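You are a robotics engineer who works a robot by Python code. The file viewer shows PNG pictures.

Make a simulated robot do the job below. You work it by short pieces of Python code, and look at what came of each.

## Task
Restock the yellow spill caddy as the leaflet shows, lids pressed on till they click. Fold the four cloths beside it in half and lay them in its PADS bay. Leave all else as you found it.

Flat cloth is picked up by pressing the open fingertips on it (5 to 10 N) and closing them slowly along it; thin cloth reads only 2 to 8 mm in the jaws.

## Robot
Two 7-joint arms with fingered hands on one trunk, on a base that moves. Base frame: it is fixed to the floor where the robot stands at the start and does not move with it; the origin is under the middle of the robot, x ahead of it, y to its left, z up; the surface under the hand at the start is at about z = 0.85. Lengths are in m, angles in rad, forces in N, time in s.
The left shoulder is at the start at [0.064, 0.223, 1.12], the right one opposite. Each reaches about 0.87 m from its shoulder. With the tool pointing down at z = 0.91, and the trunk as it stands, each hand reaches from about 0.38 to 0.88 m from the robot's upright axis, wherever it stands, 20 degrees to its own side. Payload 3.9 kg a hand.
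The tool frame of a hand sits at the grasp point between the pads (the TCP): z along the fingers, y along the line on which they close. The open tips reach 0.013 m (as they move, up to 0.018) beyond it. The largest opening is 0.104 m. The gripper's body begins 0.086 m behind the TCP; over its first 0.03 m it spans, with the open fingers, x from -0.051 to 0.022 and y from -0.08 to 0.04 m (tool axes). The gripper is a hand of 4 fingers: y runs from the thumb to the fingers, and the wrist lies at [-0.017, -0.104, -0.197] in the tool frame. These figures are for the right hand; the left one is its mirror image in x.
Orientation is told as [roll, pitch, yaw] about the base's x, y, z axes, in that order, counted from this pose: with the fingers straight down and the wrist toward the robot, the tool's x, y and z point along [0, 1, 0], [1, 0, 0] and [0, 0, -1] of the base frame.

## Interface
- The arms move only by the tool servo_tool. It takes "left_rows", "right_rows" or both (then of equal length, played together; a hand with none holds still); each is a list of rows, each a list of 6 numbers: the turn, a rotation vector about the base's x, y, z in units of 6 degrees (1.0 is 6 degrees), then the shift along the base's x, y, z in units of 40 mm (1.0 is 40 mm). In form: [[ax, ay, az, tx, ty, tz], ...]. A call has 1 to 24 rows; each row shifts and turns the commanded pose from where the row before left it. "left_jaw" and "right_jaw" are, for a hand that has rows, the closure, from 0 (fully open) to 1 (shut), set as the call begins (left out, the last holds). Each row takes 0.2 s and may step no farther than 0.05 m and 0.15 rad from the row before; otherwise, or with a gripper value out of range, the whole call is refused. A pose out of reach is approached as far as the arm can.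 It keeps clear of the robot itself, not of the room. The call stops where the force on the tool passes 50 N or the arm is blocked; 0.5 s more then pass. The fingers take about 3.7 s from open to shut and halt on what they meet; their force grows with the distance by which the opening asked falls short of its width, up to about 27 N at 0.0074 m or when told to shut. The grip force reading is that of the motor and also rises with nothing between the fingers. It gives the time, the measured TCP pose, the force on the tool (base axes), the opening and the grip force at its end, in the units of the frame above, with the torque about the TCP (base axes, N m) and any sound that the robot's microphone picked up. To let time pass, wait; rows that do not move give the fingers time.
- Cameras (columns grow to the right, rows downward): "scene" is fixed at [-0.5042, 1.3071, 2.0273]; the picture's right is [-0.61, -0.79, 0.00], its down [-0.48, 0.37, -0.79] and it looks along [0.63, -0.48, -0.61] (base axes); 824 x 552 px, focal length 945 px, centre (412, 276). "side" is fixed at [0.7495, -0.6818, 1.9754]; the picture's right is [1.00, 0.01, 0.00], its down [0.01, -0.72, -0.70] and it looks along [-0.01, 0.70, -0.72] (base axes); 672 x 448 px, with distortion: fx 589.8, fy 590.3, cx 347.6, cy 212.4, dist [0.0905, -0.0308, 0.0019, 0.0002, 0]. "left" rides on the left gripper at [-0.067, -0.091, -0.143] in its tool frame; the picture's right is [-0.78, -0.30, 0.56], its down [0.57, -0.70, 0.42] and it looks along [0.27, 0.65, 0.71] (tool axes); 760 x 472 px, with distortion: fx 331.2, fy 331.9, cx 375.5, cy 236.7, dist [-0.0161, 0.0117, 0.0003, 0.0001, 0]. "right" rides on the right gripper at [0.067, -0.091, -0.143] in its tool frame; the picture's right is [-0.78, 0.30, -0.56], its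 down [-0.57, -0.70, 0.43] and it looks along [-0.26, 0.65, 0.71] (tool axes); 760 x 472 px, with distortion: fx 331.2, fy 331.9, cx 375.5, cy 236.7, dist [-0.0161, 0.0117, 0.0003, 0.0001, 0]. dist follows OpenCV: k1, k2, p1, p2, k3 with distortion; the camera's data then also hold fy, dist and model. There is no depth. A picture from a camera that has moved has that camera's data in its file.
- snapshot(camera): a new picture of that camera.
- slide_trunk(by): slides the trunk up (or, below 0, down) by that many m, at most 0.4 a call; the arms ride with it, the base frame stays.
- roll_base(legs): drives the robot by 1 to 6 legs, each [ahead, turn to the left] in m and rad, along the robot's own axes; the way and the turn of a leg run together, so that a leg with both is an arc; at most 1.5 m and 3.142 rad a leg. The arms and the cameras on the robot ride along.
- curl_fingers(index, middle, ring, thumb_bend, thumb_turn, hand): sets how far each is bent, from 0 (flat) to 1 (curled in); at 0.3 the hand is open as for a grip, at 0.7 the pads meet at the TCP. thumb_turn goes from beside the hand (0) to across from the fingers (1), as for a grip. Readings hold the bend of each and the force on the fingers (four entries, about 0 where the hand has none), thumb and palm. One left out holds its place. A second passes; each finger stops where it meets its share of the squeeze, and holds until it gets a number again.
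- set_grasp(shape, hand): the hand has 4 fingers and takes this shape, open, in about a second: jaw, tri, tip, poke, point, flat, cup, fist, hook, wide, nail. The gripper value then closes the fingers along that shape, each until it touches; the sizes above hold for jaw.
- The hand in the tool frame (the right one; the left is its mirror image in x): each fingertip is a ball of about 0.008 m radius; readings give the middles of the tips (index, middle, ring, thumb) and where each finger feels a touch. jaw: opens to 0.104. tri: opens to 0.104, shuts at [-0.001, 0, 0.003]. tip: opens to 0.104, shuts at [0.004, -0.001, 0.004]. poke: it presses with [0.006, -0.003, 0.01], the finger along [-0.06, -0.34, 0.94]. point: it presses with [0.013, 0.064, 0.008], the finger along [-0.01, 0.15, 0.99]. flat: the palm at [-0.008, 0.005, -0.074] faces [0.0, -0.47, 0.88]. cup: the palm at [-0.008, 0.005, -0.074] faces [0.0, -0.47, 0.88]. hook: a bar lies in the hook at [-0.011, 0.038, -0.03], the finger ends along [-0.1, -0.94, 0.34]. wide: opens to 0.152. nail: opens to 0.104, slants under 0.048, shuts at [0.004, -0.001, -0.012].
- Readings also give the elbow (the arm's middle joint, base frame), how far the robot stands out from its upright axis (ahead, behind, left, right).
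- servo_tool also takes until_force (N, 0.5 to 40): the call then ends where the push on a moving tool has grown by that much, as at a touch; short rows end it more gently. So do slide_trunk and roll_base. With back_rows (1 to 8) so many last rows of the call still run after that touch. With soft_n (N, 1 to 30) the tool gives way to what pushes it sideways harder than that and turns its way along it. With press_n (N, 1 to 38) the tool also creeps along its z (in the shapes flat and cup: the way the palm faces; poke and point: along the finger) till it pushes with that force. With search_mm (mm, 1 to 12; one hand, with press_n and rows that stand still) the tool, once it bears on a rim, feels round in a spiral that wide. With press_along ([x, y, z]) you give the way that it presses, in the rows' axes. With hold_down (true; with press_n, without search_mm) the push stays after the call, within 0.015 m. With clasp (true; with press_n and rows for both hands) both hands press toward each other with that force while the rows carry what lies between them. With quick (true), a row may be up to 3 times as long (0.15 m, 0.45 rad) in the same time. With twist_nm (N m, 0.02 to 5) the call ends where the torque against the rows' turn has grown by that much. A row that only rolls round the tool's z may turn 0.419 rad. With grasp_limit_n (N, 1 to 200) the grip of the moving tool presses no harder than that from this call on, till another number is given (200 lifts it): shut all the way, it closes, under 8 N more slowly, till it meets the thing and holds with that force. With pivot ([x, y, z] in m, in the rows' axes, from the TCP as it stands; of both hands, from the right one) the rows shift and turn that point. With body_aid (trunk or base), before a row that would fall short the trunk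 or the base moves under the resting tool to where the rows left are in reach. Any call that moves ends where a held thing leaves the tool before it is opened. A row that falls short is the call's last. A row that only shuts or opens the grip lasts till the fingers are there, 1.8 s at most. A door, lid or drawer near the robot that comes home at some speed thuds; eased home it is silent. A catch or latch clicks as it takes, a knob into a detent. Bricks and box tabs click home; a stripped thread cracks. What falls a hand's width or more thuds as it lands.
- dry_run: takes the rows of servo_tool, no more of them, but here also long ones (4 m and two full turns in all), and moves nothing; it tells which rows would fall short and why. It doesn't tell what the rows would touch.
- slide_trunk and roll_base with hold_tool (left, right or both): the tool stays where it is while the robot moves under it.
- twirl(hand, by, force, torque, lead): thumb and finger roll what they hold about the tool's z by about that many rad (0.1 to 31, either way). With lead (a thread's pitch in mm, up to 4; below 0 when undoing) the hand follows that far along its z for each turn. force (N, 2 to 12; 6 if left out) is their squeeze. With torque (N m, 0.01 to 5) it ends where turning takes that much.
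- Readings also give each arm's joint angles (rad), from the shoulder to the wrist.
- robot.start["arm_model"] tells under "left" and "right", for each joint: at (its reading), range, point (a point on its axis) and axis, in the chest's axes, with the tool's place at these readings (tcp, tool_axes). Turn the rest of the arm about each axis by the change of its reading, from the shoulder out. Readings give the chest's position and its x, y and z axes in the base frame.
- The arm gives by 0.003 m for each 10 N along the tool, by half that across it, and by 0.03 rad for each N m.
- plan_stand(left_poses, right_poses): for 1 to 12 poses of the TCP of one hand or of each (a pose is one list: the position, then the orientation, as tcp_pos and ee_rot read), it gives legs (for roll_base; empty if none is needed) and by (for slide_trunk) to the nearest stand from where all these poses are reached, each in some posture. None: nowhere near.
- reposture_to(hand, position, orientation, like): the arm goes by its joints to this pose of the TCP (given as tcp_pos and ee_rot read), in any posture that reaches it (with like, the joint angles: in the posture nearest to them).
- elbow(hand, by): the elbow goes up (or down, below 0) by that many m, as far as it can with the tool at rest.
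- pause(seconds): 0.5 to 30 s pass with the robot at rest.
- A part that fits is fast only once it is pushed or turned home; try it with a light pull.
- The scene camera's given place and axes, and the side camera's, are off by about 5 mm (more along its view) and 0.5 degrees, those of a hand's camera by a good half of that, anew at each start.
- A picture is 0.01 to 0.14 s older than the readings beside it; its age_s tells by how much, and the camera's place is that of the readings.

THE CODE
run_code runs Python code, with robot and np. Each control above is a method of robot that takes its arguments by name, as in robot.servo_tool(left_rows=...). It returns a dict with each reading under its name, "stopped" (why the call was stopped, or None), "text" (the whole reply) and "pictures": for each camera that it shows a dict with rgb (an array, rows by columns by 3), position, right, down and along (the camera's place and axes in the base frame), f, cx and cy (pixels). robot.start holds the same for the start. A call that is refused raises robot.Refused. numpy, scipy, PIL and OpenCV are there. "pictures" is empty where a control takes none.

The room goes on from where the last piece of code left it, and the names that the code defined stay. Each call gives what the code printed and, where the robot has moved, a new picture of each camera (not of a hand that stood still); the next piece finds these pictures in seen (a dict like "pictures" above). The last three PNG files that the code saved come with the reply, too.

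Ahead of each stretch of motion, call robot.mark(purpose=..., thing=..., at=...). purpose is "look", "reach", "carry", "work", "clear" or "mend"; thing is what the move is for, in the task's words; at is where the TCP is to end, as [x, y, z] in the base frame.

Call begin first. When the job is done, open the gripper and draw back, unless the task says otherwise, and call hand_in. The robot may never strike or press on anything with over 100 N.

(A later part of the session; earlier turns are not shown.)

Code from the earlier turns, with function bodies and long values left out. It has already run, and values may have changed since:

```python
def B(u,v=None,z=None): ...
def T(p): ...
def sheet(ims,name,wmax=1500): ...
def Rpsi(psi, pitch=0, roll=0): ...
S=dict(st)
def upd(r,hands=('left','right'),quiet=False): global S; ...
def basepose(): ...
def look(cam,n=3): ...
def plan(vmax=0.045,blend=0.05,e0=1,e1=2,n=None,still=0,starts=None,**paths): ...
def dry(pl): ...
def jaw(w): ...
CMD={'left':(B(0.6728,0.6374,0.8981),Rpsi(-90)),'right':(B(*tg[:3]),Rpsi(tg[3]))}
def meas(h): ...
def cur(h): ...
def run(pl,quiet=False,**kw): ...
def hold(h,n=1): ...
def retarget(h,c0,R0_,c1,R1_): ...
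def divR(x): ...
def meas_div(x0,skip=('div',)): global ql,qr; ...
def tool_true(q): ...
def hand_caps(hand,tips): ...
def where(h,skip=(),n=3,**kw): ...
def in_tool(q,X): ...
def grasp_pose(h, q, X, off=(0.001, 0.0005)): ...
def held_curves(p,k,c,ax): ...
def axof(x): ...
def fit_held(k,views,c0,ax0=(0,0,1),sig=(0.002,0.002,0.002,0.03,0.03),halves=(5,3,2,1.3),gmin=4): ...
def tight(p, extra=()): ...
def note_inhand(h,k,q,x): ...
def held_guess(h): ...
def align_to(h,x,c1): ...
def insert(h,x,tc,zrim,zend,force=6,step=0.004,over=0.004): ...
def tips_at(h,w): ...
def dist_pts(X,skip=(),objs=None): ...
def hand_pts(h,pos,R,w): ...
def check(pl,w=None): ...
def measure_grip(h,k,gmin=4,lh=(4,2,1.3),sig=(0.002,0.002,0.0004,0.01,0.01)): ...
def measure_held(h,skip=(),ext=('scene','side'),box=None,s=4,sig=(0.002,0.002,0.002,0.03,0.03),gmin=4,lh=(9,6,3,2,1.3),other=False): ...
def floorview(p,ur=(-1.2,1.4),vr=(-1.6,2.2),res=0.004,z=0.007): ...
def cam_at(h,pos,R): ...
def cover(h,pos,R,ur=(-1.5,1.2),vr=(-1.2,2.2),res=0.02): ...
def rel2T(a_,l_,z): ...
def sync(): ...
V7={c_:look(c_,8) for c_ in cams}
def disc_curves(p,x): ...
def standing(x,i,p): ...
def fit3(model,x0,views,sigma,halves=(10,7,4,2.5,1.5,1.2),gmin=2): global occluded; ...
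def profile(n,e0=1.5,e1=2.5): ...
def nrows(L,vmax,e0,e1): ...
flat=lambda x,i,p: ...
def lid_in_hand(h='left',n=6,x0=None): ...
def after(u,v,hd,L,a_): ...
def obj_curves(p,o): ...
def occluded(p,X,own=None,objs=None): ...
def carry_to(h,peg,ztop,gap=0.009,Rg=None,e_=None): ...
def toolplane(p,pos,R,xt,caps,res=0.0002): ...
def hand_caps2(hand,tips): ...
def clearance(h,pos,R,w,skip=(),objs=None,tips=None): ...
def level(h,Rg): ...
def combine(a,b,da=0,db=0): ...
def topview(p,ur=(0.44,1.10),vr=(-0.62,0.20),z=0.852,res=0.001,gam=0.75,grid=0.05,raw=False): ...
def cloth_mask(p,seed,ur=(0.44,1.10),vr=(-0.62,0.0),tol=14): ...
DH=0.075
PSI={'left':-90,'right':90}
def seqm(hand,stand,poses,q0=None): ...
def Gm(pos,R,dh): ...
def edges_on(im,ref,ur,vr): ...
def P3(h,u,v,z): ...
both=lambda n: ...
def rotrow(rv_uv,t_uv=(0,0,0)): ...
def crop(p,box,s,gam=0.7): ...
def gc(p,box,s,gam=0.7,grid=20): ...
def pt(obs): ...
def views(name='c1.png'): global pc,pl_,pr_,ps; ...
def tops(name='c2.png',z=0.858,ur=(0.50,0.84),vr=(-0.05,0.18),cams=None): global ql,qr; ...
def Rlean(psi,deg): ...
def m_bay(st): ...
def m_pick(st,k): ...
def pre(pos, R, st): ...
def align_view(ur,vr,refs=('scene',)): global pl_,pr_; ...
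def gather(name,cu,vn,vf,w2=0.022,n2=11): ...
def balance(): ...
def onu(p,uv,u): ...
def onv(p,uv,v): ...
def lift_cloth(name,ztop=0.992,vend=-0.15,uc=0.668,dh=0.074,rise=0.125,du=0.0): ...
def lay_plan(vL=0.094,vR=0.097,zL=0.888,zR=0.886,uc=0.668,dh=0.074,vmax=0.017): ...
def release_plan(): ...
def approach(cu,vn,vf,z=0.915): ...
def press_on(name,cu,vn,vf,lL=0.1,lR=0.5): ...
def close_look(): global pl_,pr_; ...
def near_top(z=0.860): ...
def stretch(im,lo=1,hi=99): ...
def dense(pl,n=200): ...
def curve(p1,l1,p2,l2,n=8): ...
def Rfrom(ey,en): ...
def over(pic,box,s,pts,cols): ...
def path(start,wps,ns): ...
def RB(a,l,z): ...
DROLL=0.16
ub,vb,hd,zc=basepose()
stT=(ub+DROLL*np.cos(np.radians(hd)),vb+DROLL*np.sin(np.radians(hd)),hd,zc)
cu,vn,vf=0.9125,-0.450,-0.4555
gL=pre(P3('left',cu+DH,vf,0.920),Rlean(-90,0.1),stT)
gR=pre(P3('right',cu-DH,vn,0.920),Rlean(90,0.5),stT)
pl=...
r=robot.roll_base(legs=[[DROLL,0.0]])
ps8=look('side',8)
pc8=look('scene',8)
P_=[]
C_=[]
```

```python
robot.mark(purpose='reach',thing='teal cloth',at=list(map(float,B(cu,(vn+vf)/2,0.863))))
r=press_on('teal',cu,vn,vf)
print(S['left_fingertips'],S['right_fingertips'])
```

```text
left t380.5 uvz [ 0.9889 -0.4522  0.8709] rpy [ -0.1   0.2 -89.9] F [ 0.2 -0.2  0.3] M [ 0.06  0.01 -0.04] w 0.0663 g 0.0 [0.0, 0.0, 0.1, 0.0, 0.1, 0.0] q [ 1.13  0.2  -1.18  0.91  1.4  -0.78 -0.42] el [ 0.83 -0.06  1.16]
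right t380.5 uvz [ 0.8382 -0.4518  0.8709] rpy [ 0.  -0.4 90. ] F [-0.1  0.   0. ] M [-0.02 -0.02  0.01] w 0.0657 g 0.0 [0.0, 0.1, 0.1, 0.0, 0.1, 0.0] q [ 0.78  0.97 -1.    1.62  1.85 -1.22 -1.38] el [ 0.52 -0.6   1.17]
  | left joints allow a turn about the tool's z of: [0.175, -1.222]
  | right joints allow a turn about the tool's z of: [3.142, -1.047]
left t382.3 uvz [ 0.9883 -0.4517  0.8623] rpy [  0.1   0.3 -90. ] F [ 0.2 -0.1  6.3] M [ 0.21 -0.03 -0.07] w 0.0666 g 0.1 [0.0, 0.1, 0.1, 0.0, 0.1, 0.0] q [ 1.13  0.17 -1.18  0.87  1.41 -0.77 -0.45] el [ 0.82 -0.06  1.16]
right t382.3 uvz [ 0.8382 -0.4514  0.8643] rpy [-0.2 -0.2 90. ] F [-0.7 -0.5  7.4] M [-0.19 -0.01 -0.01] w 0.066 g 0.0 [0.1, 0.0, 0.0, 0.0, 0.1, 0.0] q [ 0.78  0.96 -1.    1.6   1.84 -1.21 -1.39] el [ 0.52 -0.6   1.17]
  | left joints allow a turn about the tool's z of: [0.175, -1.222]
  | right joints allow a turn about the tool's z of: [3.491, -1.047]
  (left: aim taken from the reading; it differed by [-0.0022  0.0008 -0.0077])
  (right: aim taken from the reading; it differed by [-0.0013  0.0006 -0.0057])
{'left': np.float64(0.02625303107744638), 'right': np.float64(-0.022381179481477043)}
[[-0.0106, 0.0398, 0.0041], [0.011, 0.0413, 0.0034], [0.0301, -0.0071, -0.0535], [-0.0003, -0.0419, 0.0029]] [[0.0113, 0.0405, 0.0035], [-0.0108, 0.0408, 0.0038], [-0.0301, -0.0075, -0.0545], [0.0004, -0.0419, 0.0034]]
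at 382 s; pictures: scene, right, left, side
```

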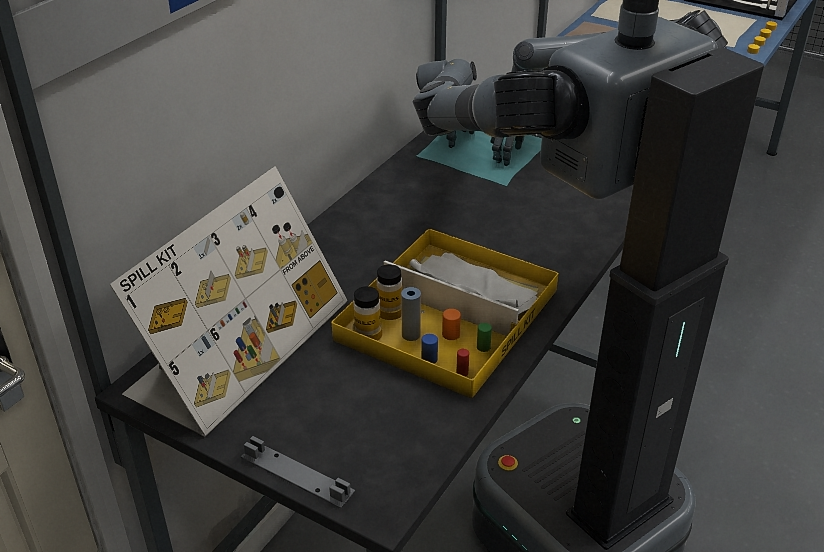

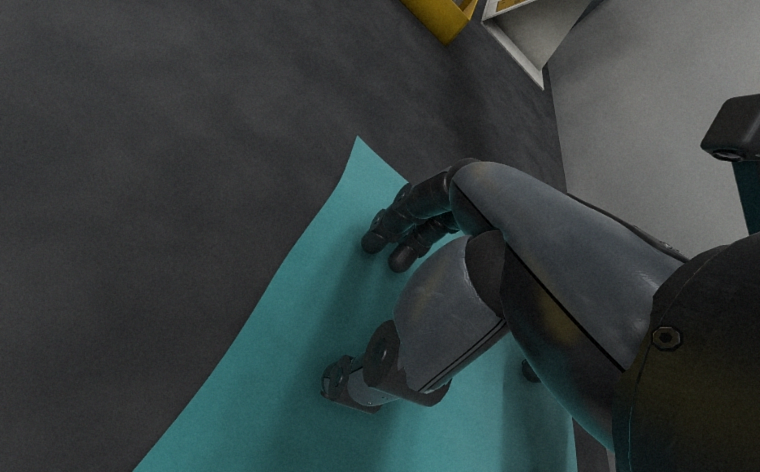

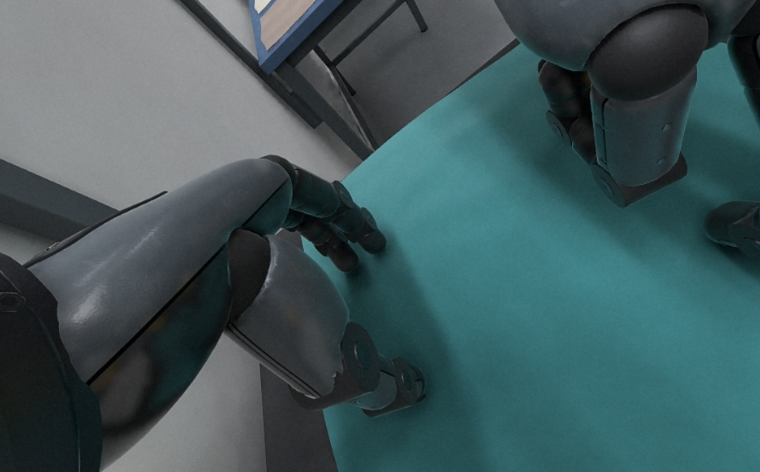

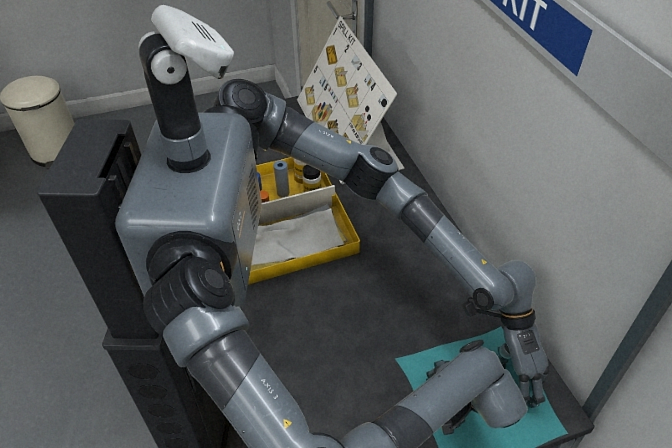

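```python
pl={'left_rows':[rotrow((0.15,0,0))]*2+hold('left',3)['left_rows'],'right_rows':[rotrow((-0.13,0,0))]*2+hold('right',3)['right_rows']}
r=run(pl,press_n=7,left_jaw=jaw(0.042),right_jaw=jaw(0.042),grasp_limit_n=10)
print(balance()); close_look()
```

```text
left t383.9 uvz [ 0.9893 -0.4499  0.8628] rpy [  0.2   0.3 -89.9] F [-0.2  2.   5.7] M [ 0.09 -0.   -0.01] w 0.033 g 2.0 [0.0, 0.0, 0.1, 0.0, 0.1, 0.0] q [ 1.13  0.18 -1.18  0.87  1.4  -0.77 -0.45] el [ 0.82 -0.06  1.16]
right t383.9 uvz [ 0.8382 -0.4487  0.8645] rpy [-0.3 -0.4 90.1] F [0.4 2.5 4.9] M [ 0.14  0.   -0.05] w 0.0315 g 1.6 [0.0, 0.0, 0.0, 0.1, 0.0, 0.0] q [ 0.78  0.96 -1.    1.61  1.84 -1.21 -1.39] el [ 0.52 -0.6   1.17]
  | left joints allow a turn about the tool's z of: [0.175, -1.222]
  | right joints allow a turn about the tool's z of: [3.491, -1.047]
  (left: aim taken from the reading; it differed by [0.001  0.0018 0.0005])
  (right: aim taken from the reading; it differed by [-0.      0.0028  0.0002])
{'left': np.float64(0.002851216383212716), 'right': np.float64(0.02612991446778003)}
[[-0.0091, 0.024, 0.0039], [0.0109, 0.0245, 0.0029], [0.0299, -0.0057, -0.063], [0.0002, -0.0233, 0.0027]] [[0.0095, 0.0264, 0.0038], [-0.0106, 0.0229, 0.0024], [-0.0298, -0.0063, -0.0636], [0.0003, -0.0189, 0.0018]]
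at 384 s; pictures: scene, right, left, side, c1.png
```

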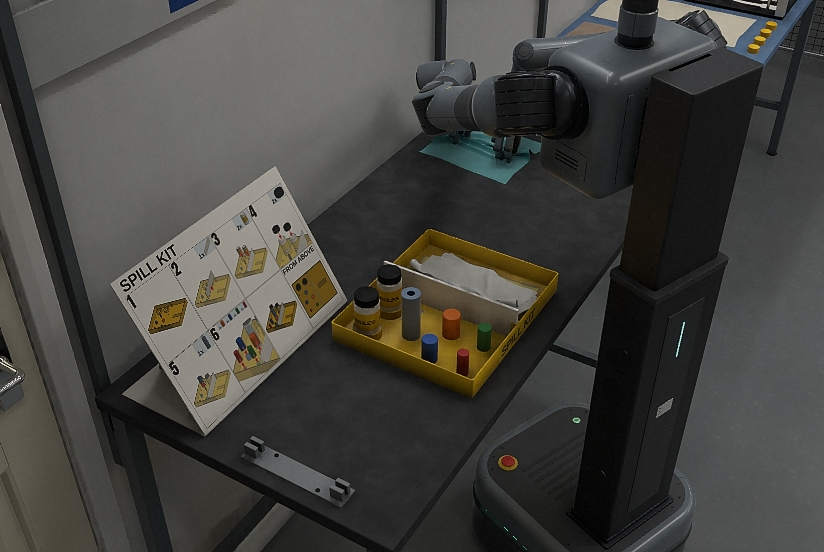

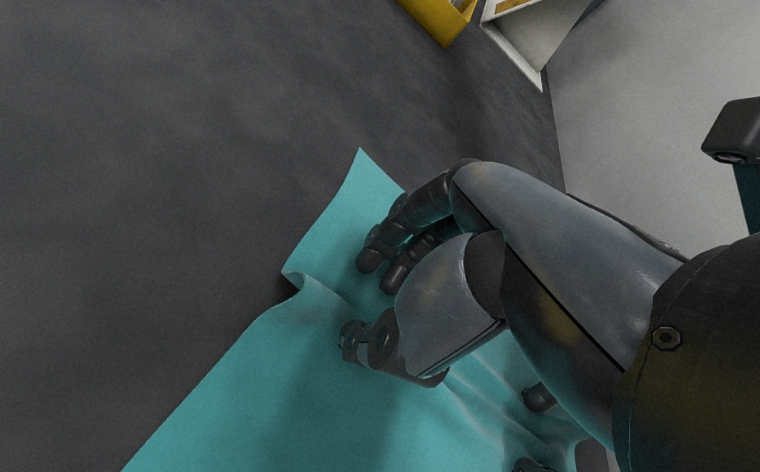

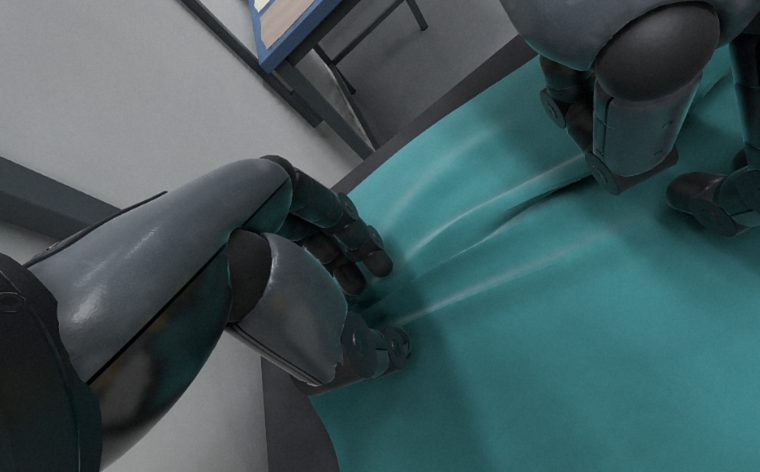

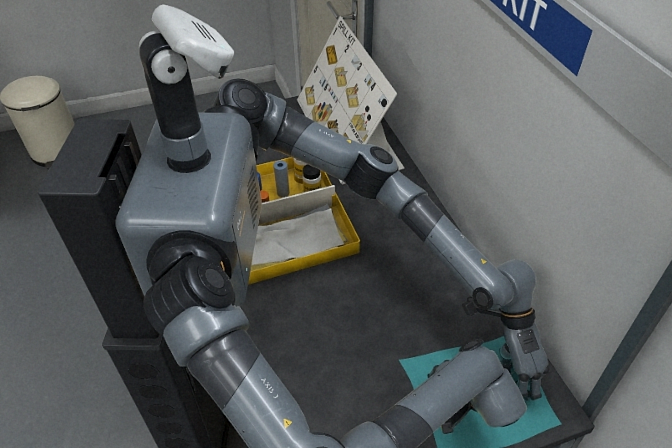

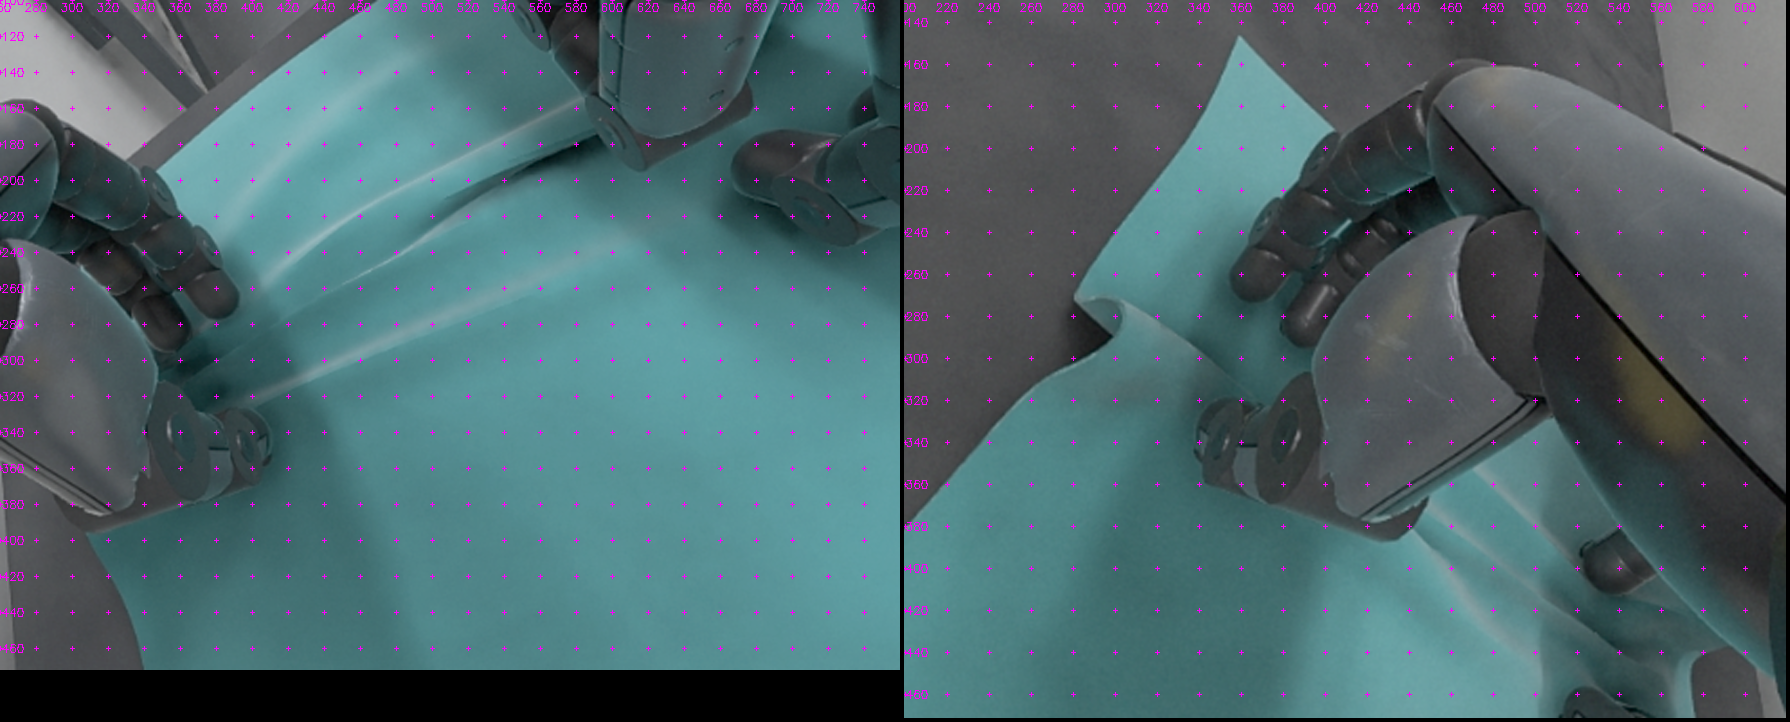

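```python
def enh(p,box,s):
    q=dict(p); a=p['rgb'].astype(float); x0,y0,x1,y1=box; g_=a[y0:y1,x0:x1,1]; l,h_=np.percentile(g_,[2,99]); q['rgb']=np.clip((a-l*0.8)/(h_-l*0.8)*255,0,255).astype(np.uint8); return gc(q,box,s)
pl8=look('left',10); pr8=look('right',10); pc8=look('scene',8)
align_view((0.76,1.08),(-0.61,-0.30))
sheet([enh(pl8,(320,220,480,400),5),enh(pr8,(240,230,420,380),5),enh(pr8,(430,330,620,472),5),enh(pl8,(480,100,720,260),4)],'c2.png',1950)
sheet([enh(pc8,(410,115,545,190),10)],'c3.png',1950)
```

```text
at 384 s; pictures: c1.png, c2.png, c3.png
```

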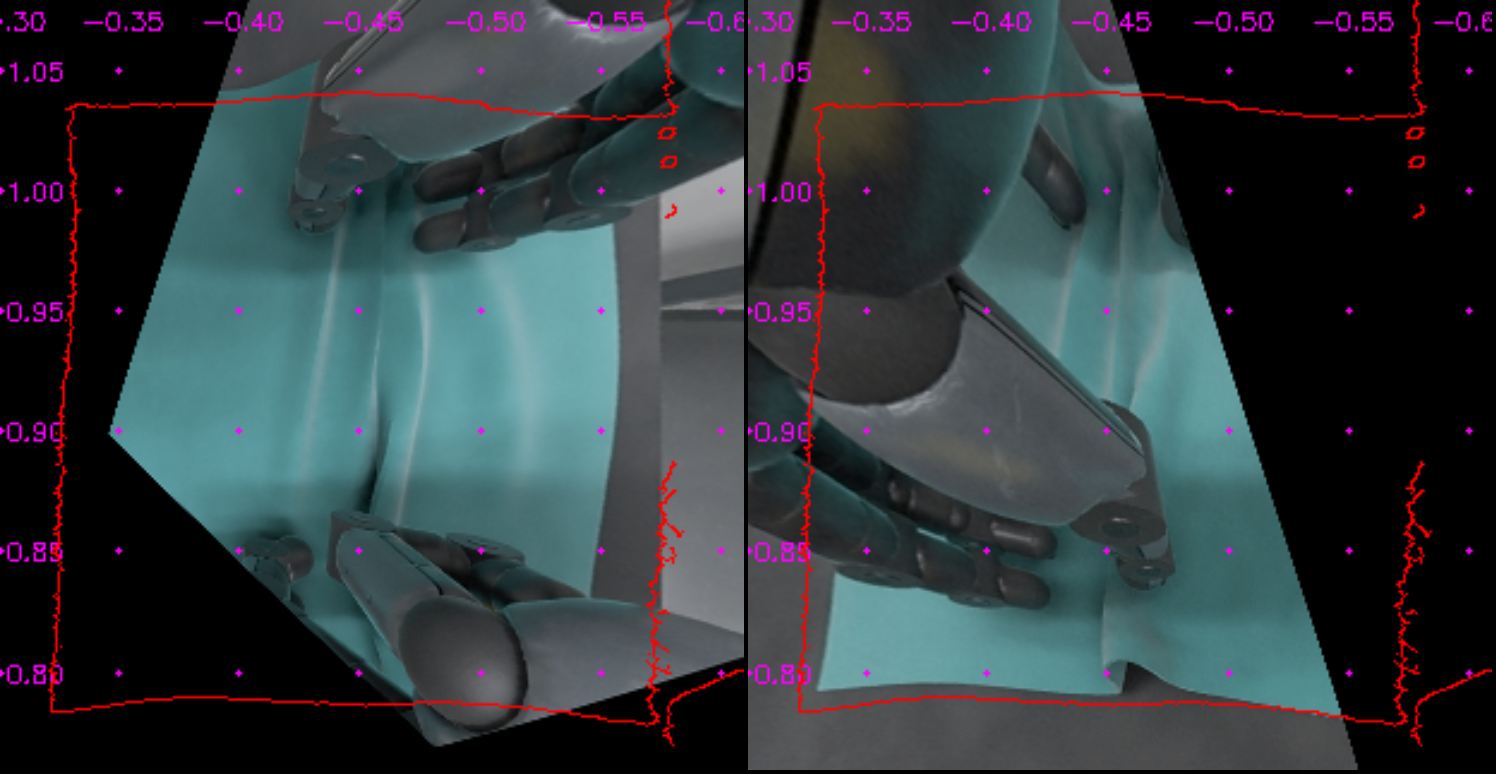

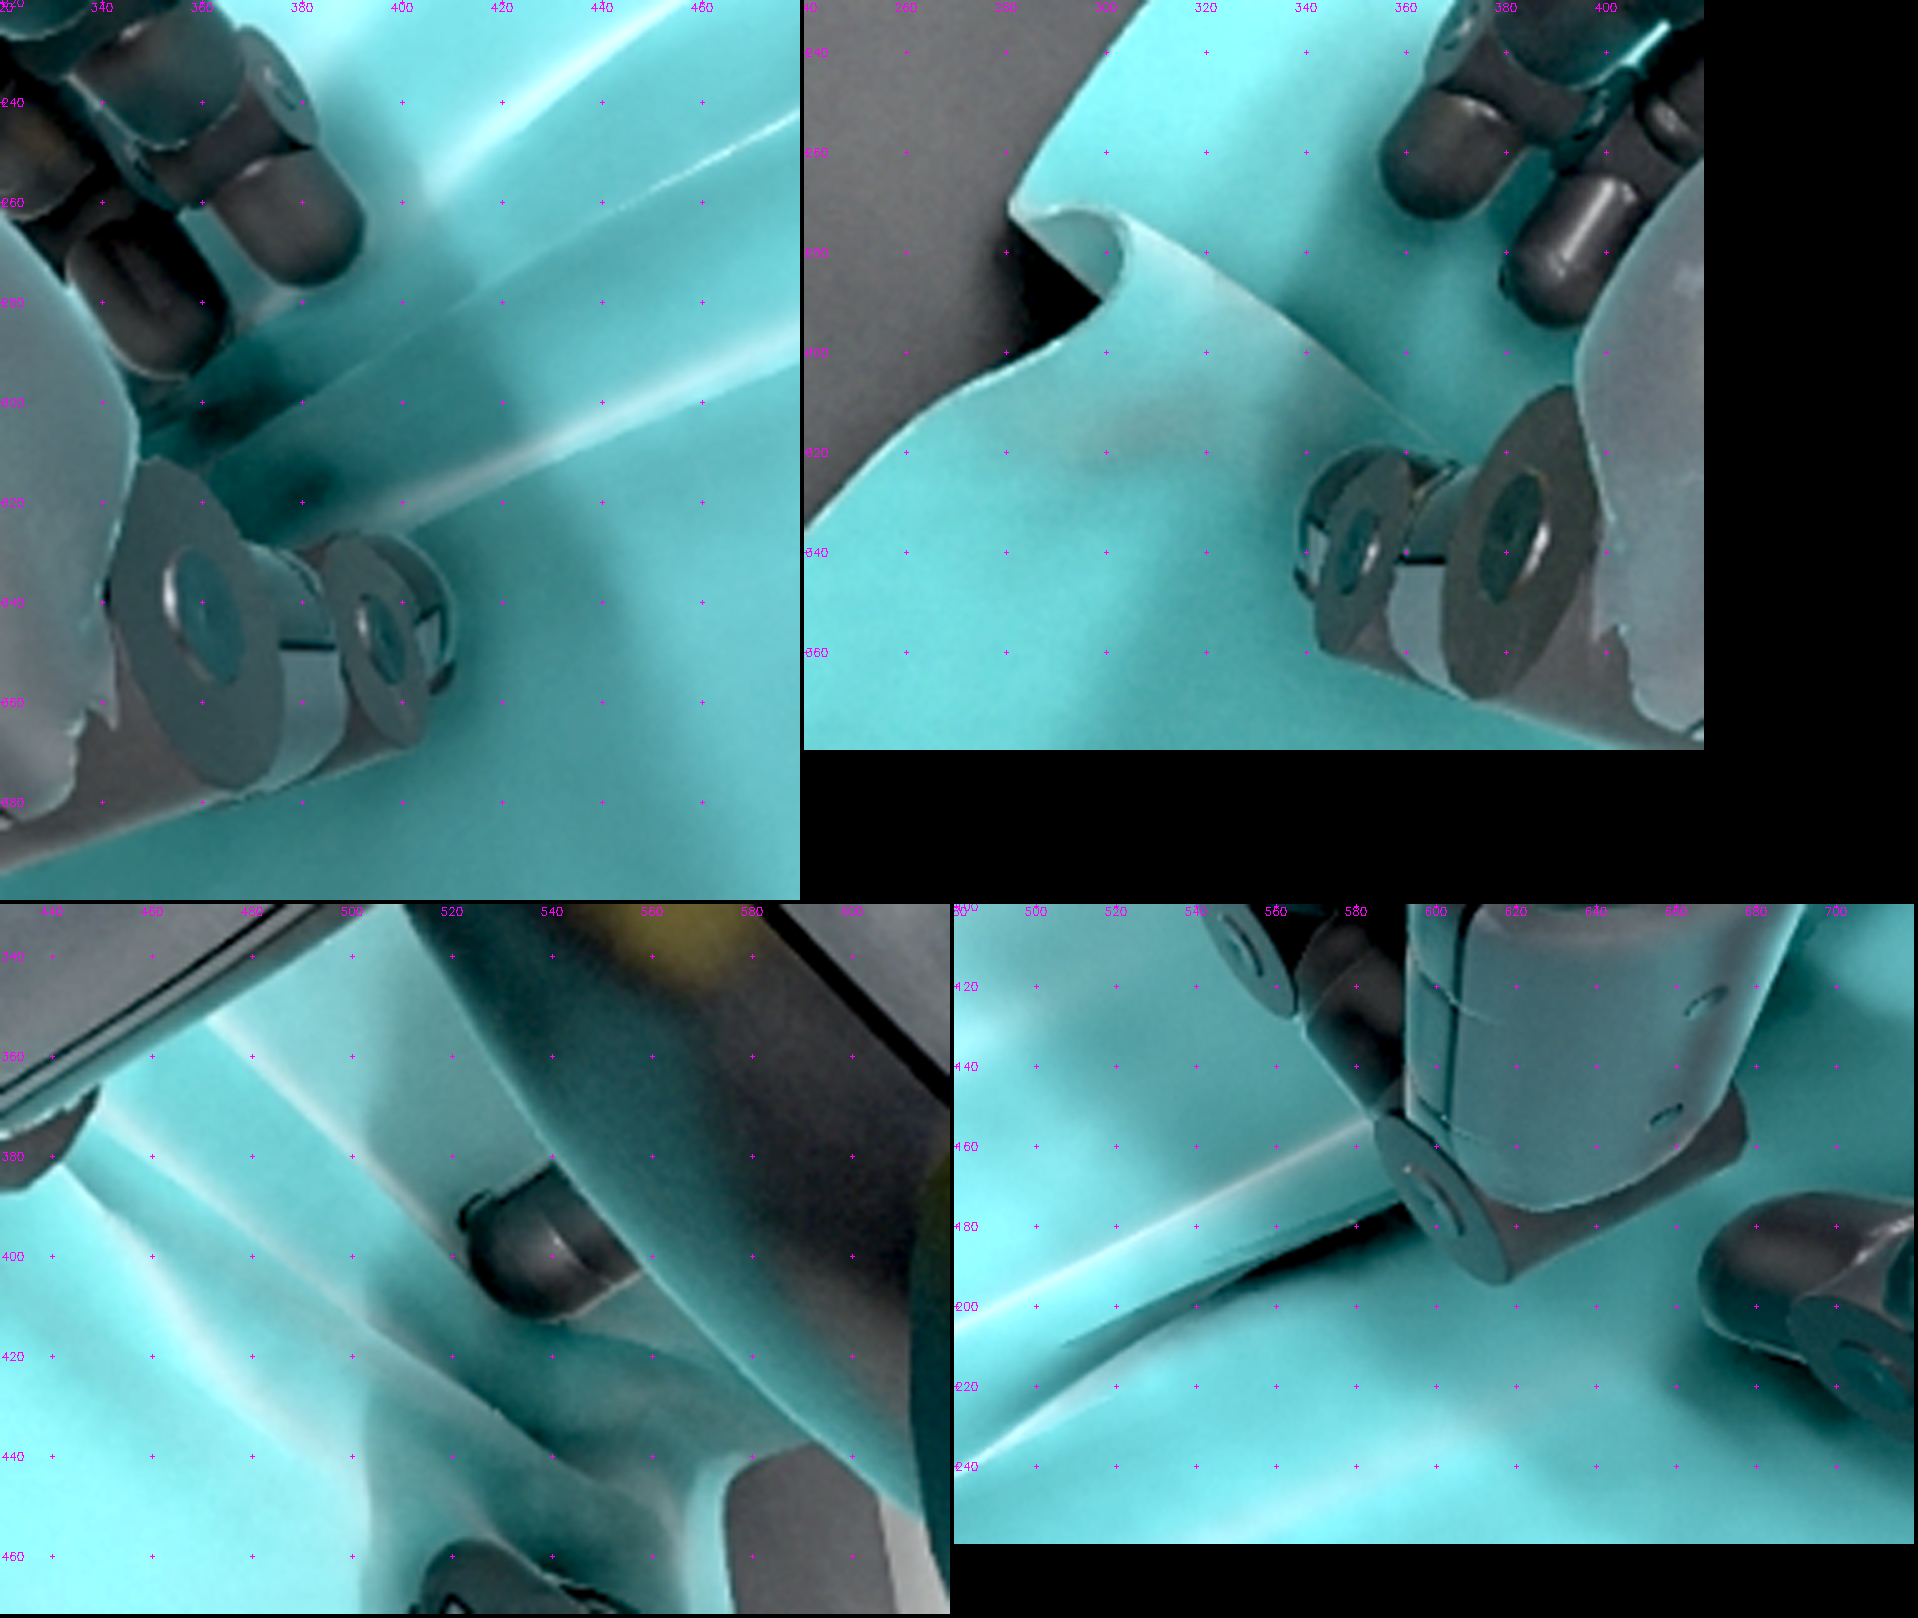

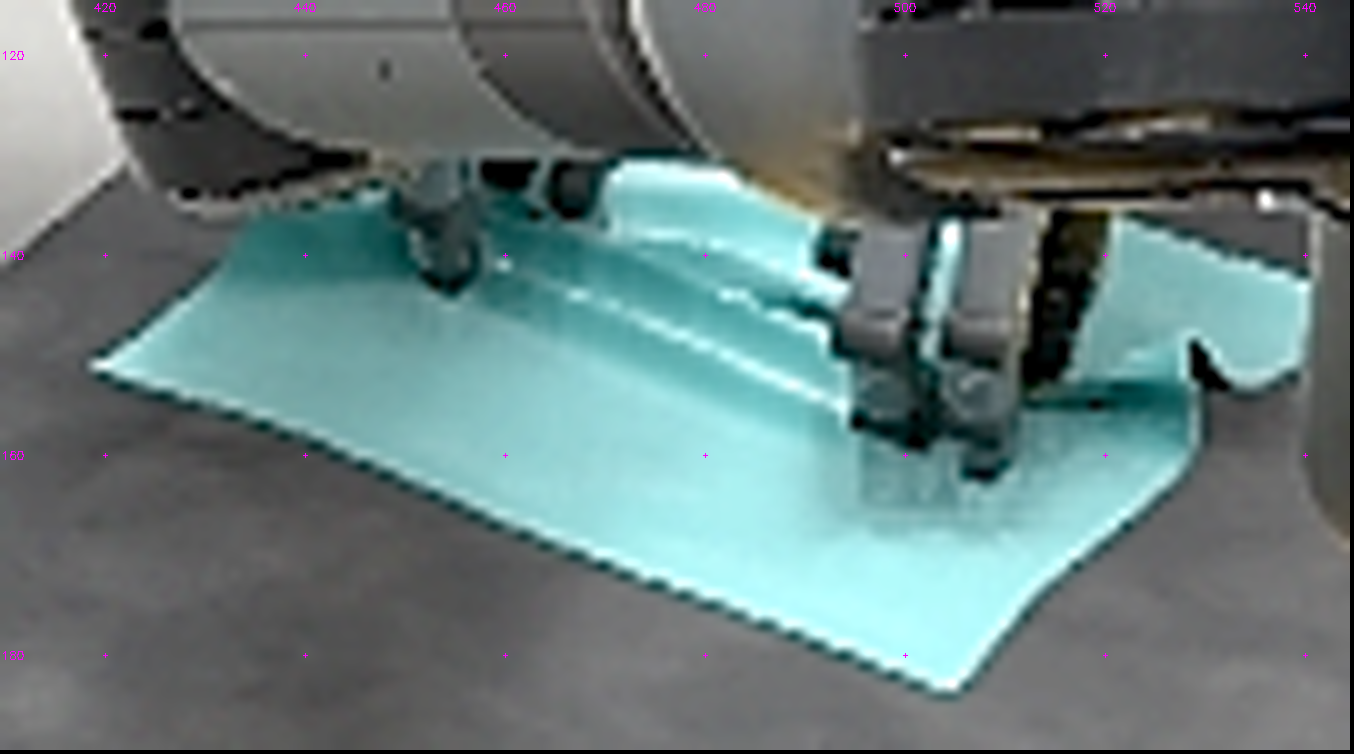

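```python
r=run(hold('left',4),press_n=7,left_jaw=jaw(0.02),grasp_limit_n=10)
def teal_look():
    global pl8,pr8,pc8
    pl8=look('left',8); pr8=look('right',8); pc8=look('scene',8)
    print(S['left_fingertips'],S['right_fingertips'])
    align_view((0.76,1.08),(-0.61,-0.30))
    sheet([enh(pl8,(320,120,720,400),2.6),enh(pr8,(240,200,620,472),2.3),enh(pc8,(410,115,545,190),8)],'c2.png',1950)
teal_look()
```

```text
left t385.7 uvz [ 0.9879 -0.4542  0.8621] rpy [  0.2  -0.3 -90. ] F [-0.7 -3.4  7.8] M [-0.16  0.04  0.01] w 0.0168 g 1.7 [0.1, 0.1, 0.1, 0.0, 0.0, 0.1] q [ 1.13  0.16 -1.17  0.86  1.41 -0.76 -0.46] el [ 0.82 -0.07  1.16]
  | left joints allow a turn about the tool's z of: [0.175, -1.222]
  (left: aim taken from the reading; it differed by [-0.0014 -0.0043 -0.0007])
[[-0.0087, 0.0163, 0.0029], [0.0103, 0.0145, 0.0032], [0.0296, -0.0049, -0.0635], [-0.0007, -0.0111, 0.0009]] [[0.0091, 0.0252, 0.003], [-0.0106, 0.0229, 0.0024], [-0.0302, -0.0063, -0.055], [0.0003, -0.0189, 0.0018]]
at 386 s; pictures: scene, left, side, c1.png, c2.png
```

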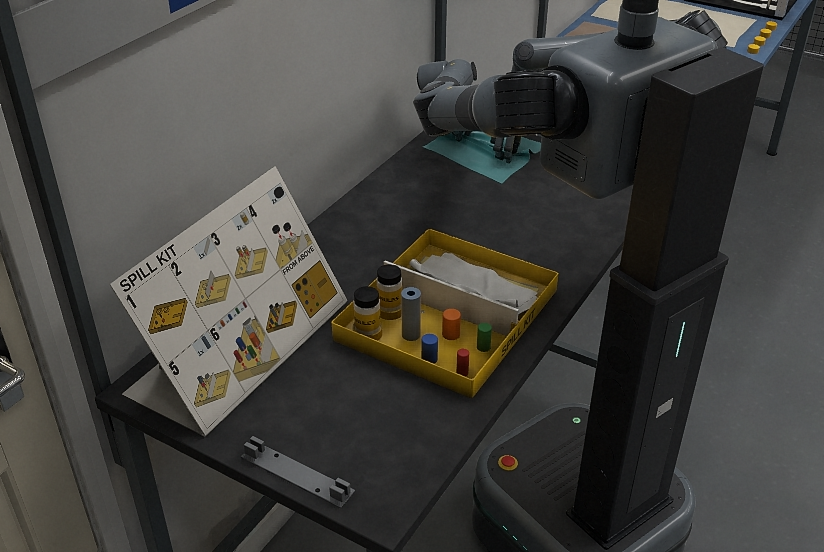

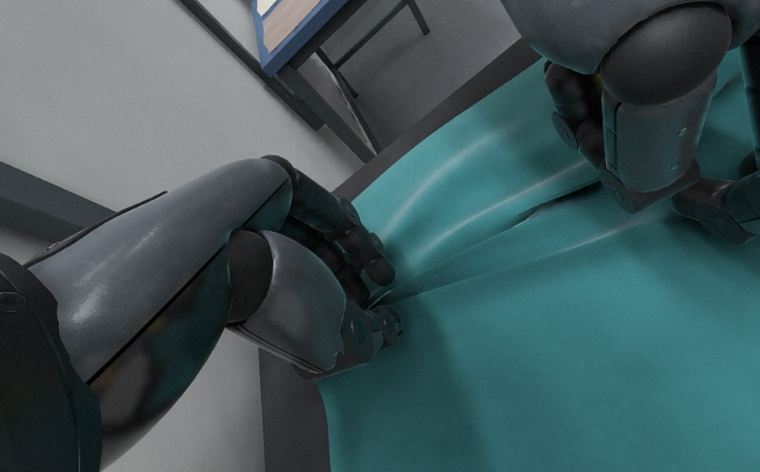

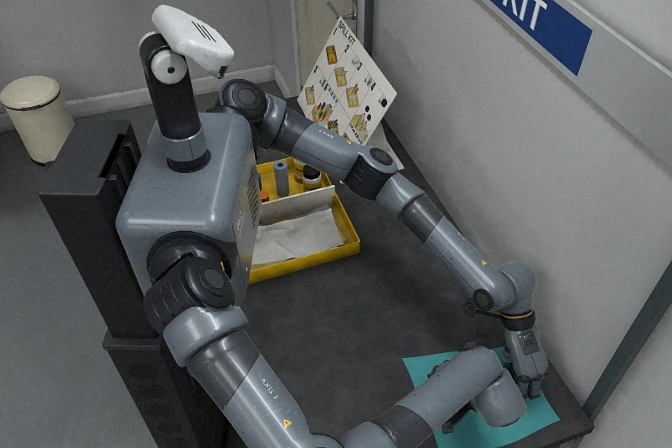

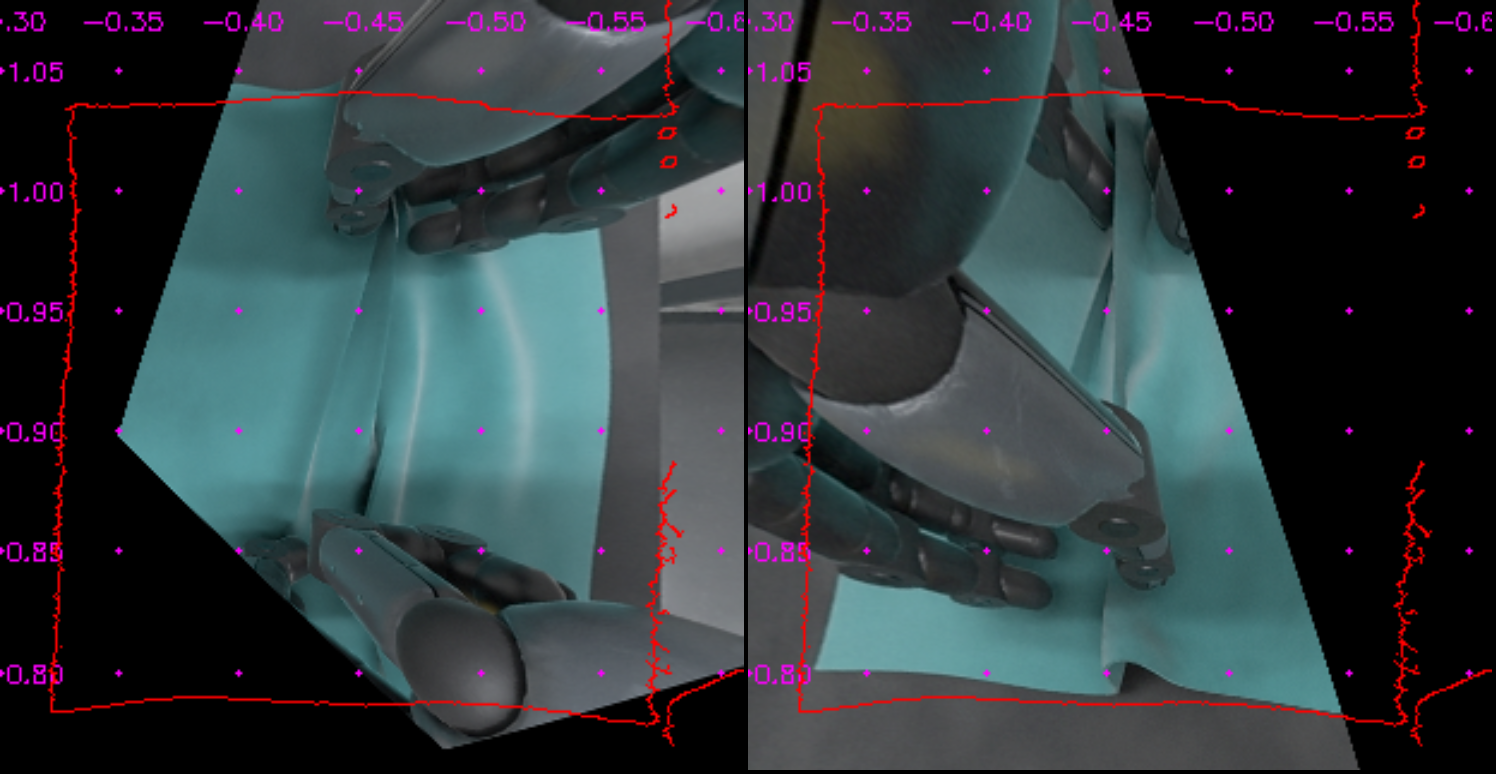

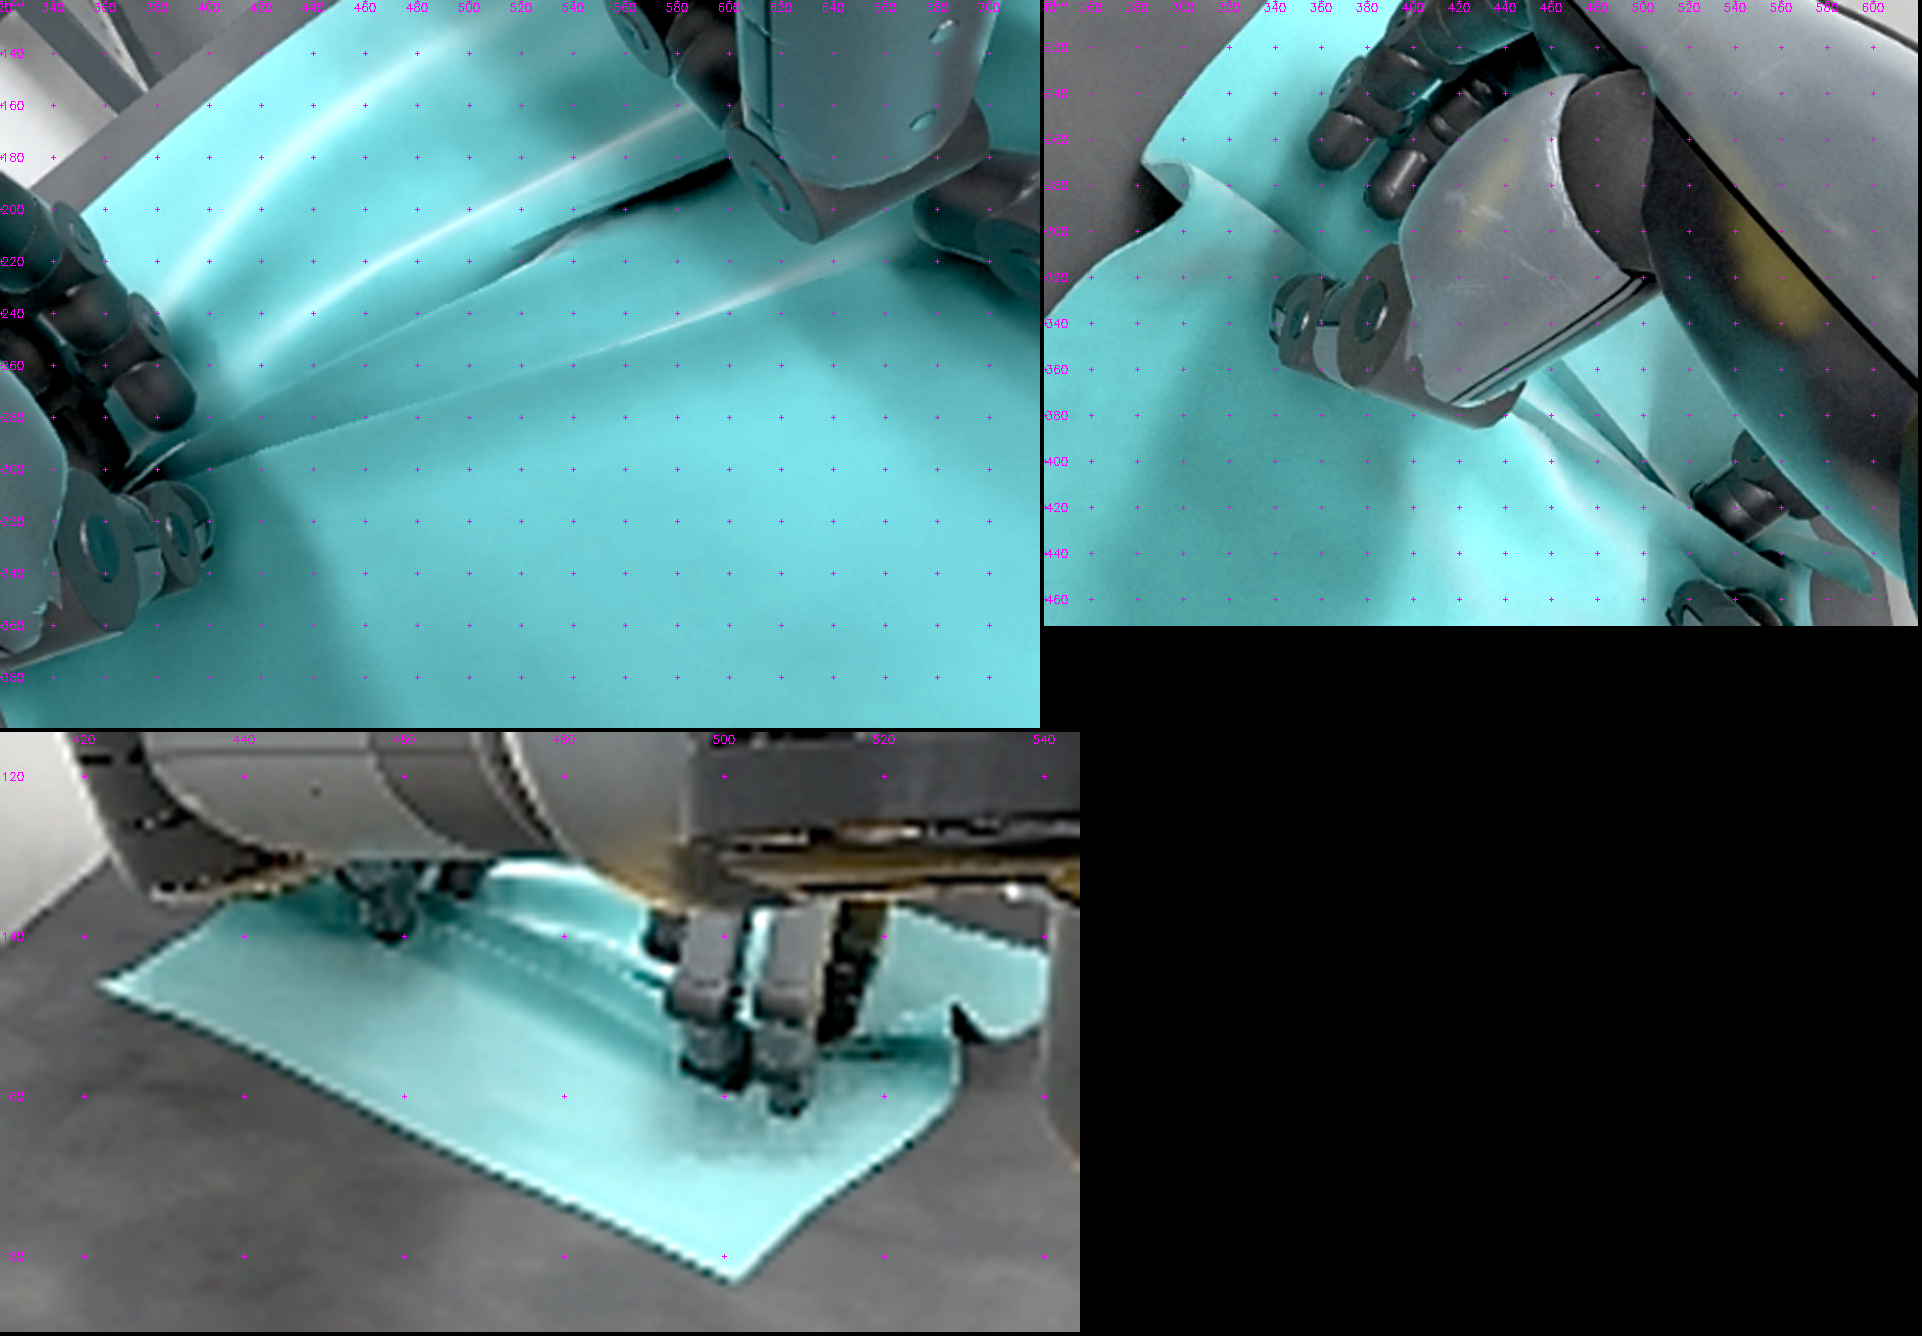

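```python
robot.mark(purpose='mend',thing='teal cloth',at=list(map(float,B(cu,(vn+vf)/2,0.863))))
pl={'left_rows':[rotrow((0,0,0),(0,0.0003,0))]*7+hold('left',2)['left_rows'],'right_rows':[rotrow((0,0,0),(0,-0.0004,0))]*7+hold('right',2)['right_rows']}
r=run(pl,press_n=7,left_jaw=jaw(0.067),right_jaw=jaw(0.067))
teal_look()
```

```text
left t388.7 uvz [ 0.9886 -0.4501  0.8627] rpy [  0.3   0.3 -90. ] F [-0.8  0.3  7.3] M [ 0.13 -0.07 -0.01] w 0.057 g 0.4 [0.0, 0.0, 0.0, 0.0, 0.0, 0.0] q [ 1.12  0.18 -1.18  0.88  1.4  -0.77 -0.44] el [ 0.82 -0.06  1.16]
right t388.7 uvz [ 0.8378 -0.4536  0.8644] rpy [-0.4  0.1 90. ] F [0.2 0.2 6.6] M [-0.13 -0.   -0.01] w 0.0567 g 0.9 [0.1, 0.0, 0.0, 0.0, 0.0, 0.0] q [ 0.78  0.96 -1.    1.6   1.84 -1.21 -1.39] el [ 0.52 -0.6   1.17]
  | left joints allow a turn about the tool's z of: [0.175, -1.222]
  | right joints allow a turn about the tool's z of: [3.491, -1.047]
  (left: aim taken from the reading; it differed by [0.0007 0.002  0.0006])
  (right: aim taken from the reading; it differed by [-0.0004 -0.0022 -0.0001])
[[-0.0097, 0.0365, 0.0039], [0.0114, 0.0358, 0.0043], [0.0301, -0.0064, -0.0559], [0.0003, -0.0378, 0.0027]] [[0.0097, 0.0366, 0.0035], [-0.0099, 0.0372, 0.0032], [-0.0299, -0.0069, -0.0558], [0.0004, -0.036, 0.0033]]
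at 389 s; pictures: scene, right, left, side, c1.png, c2.png
```

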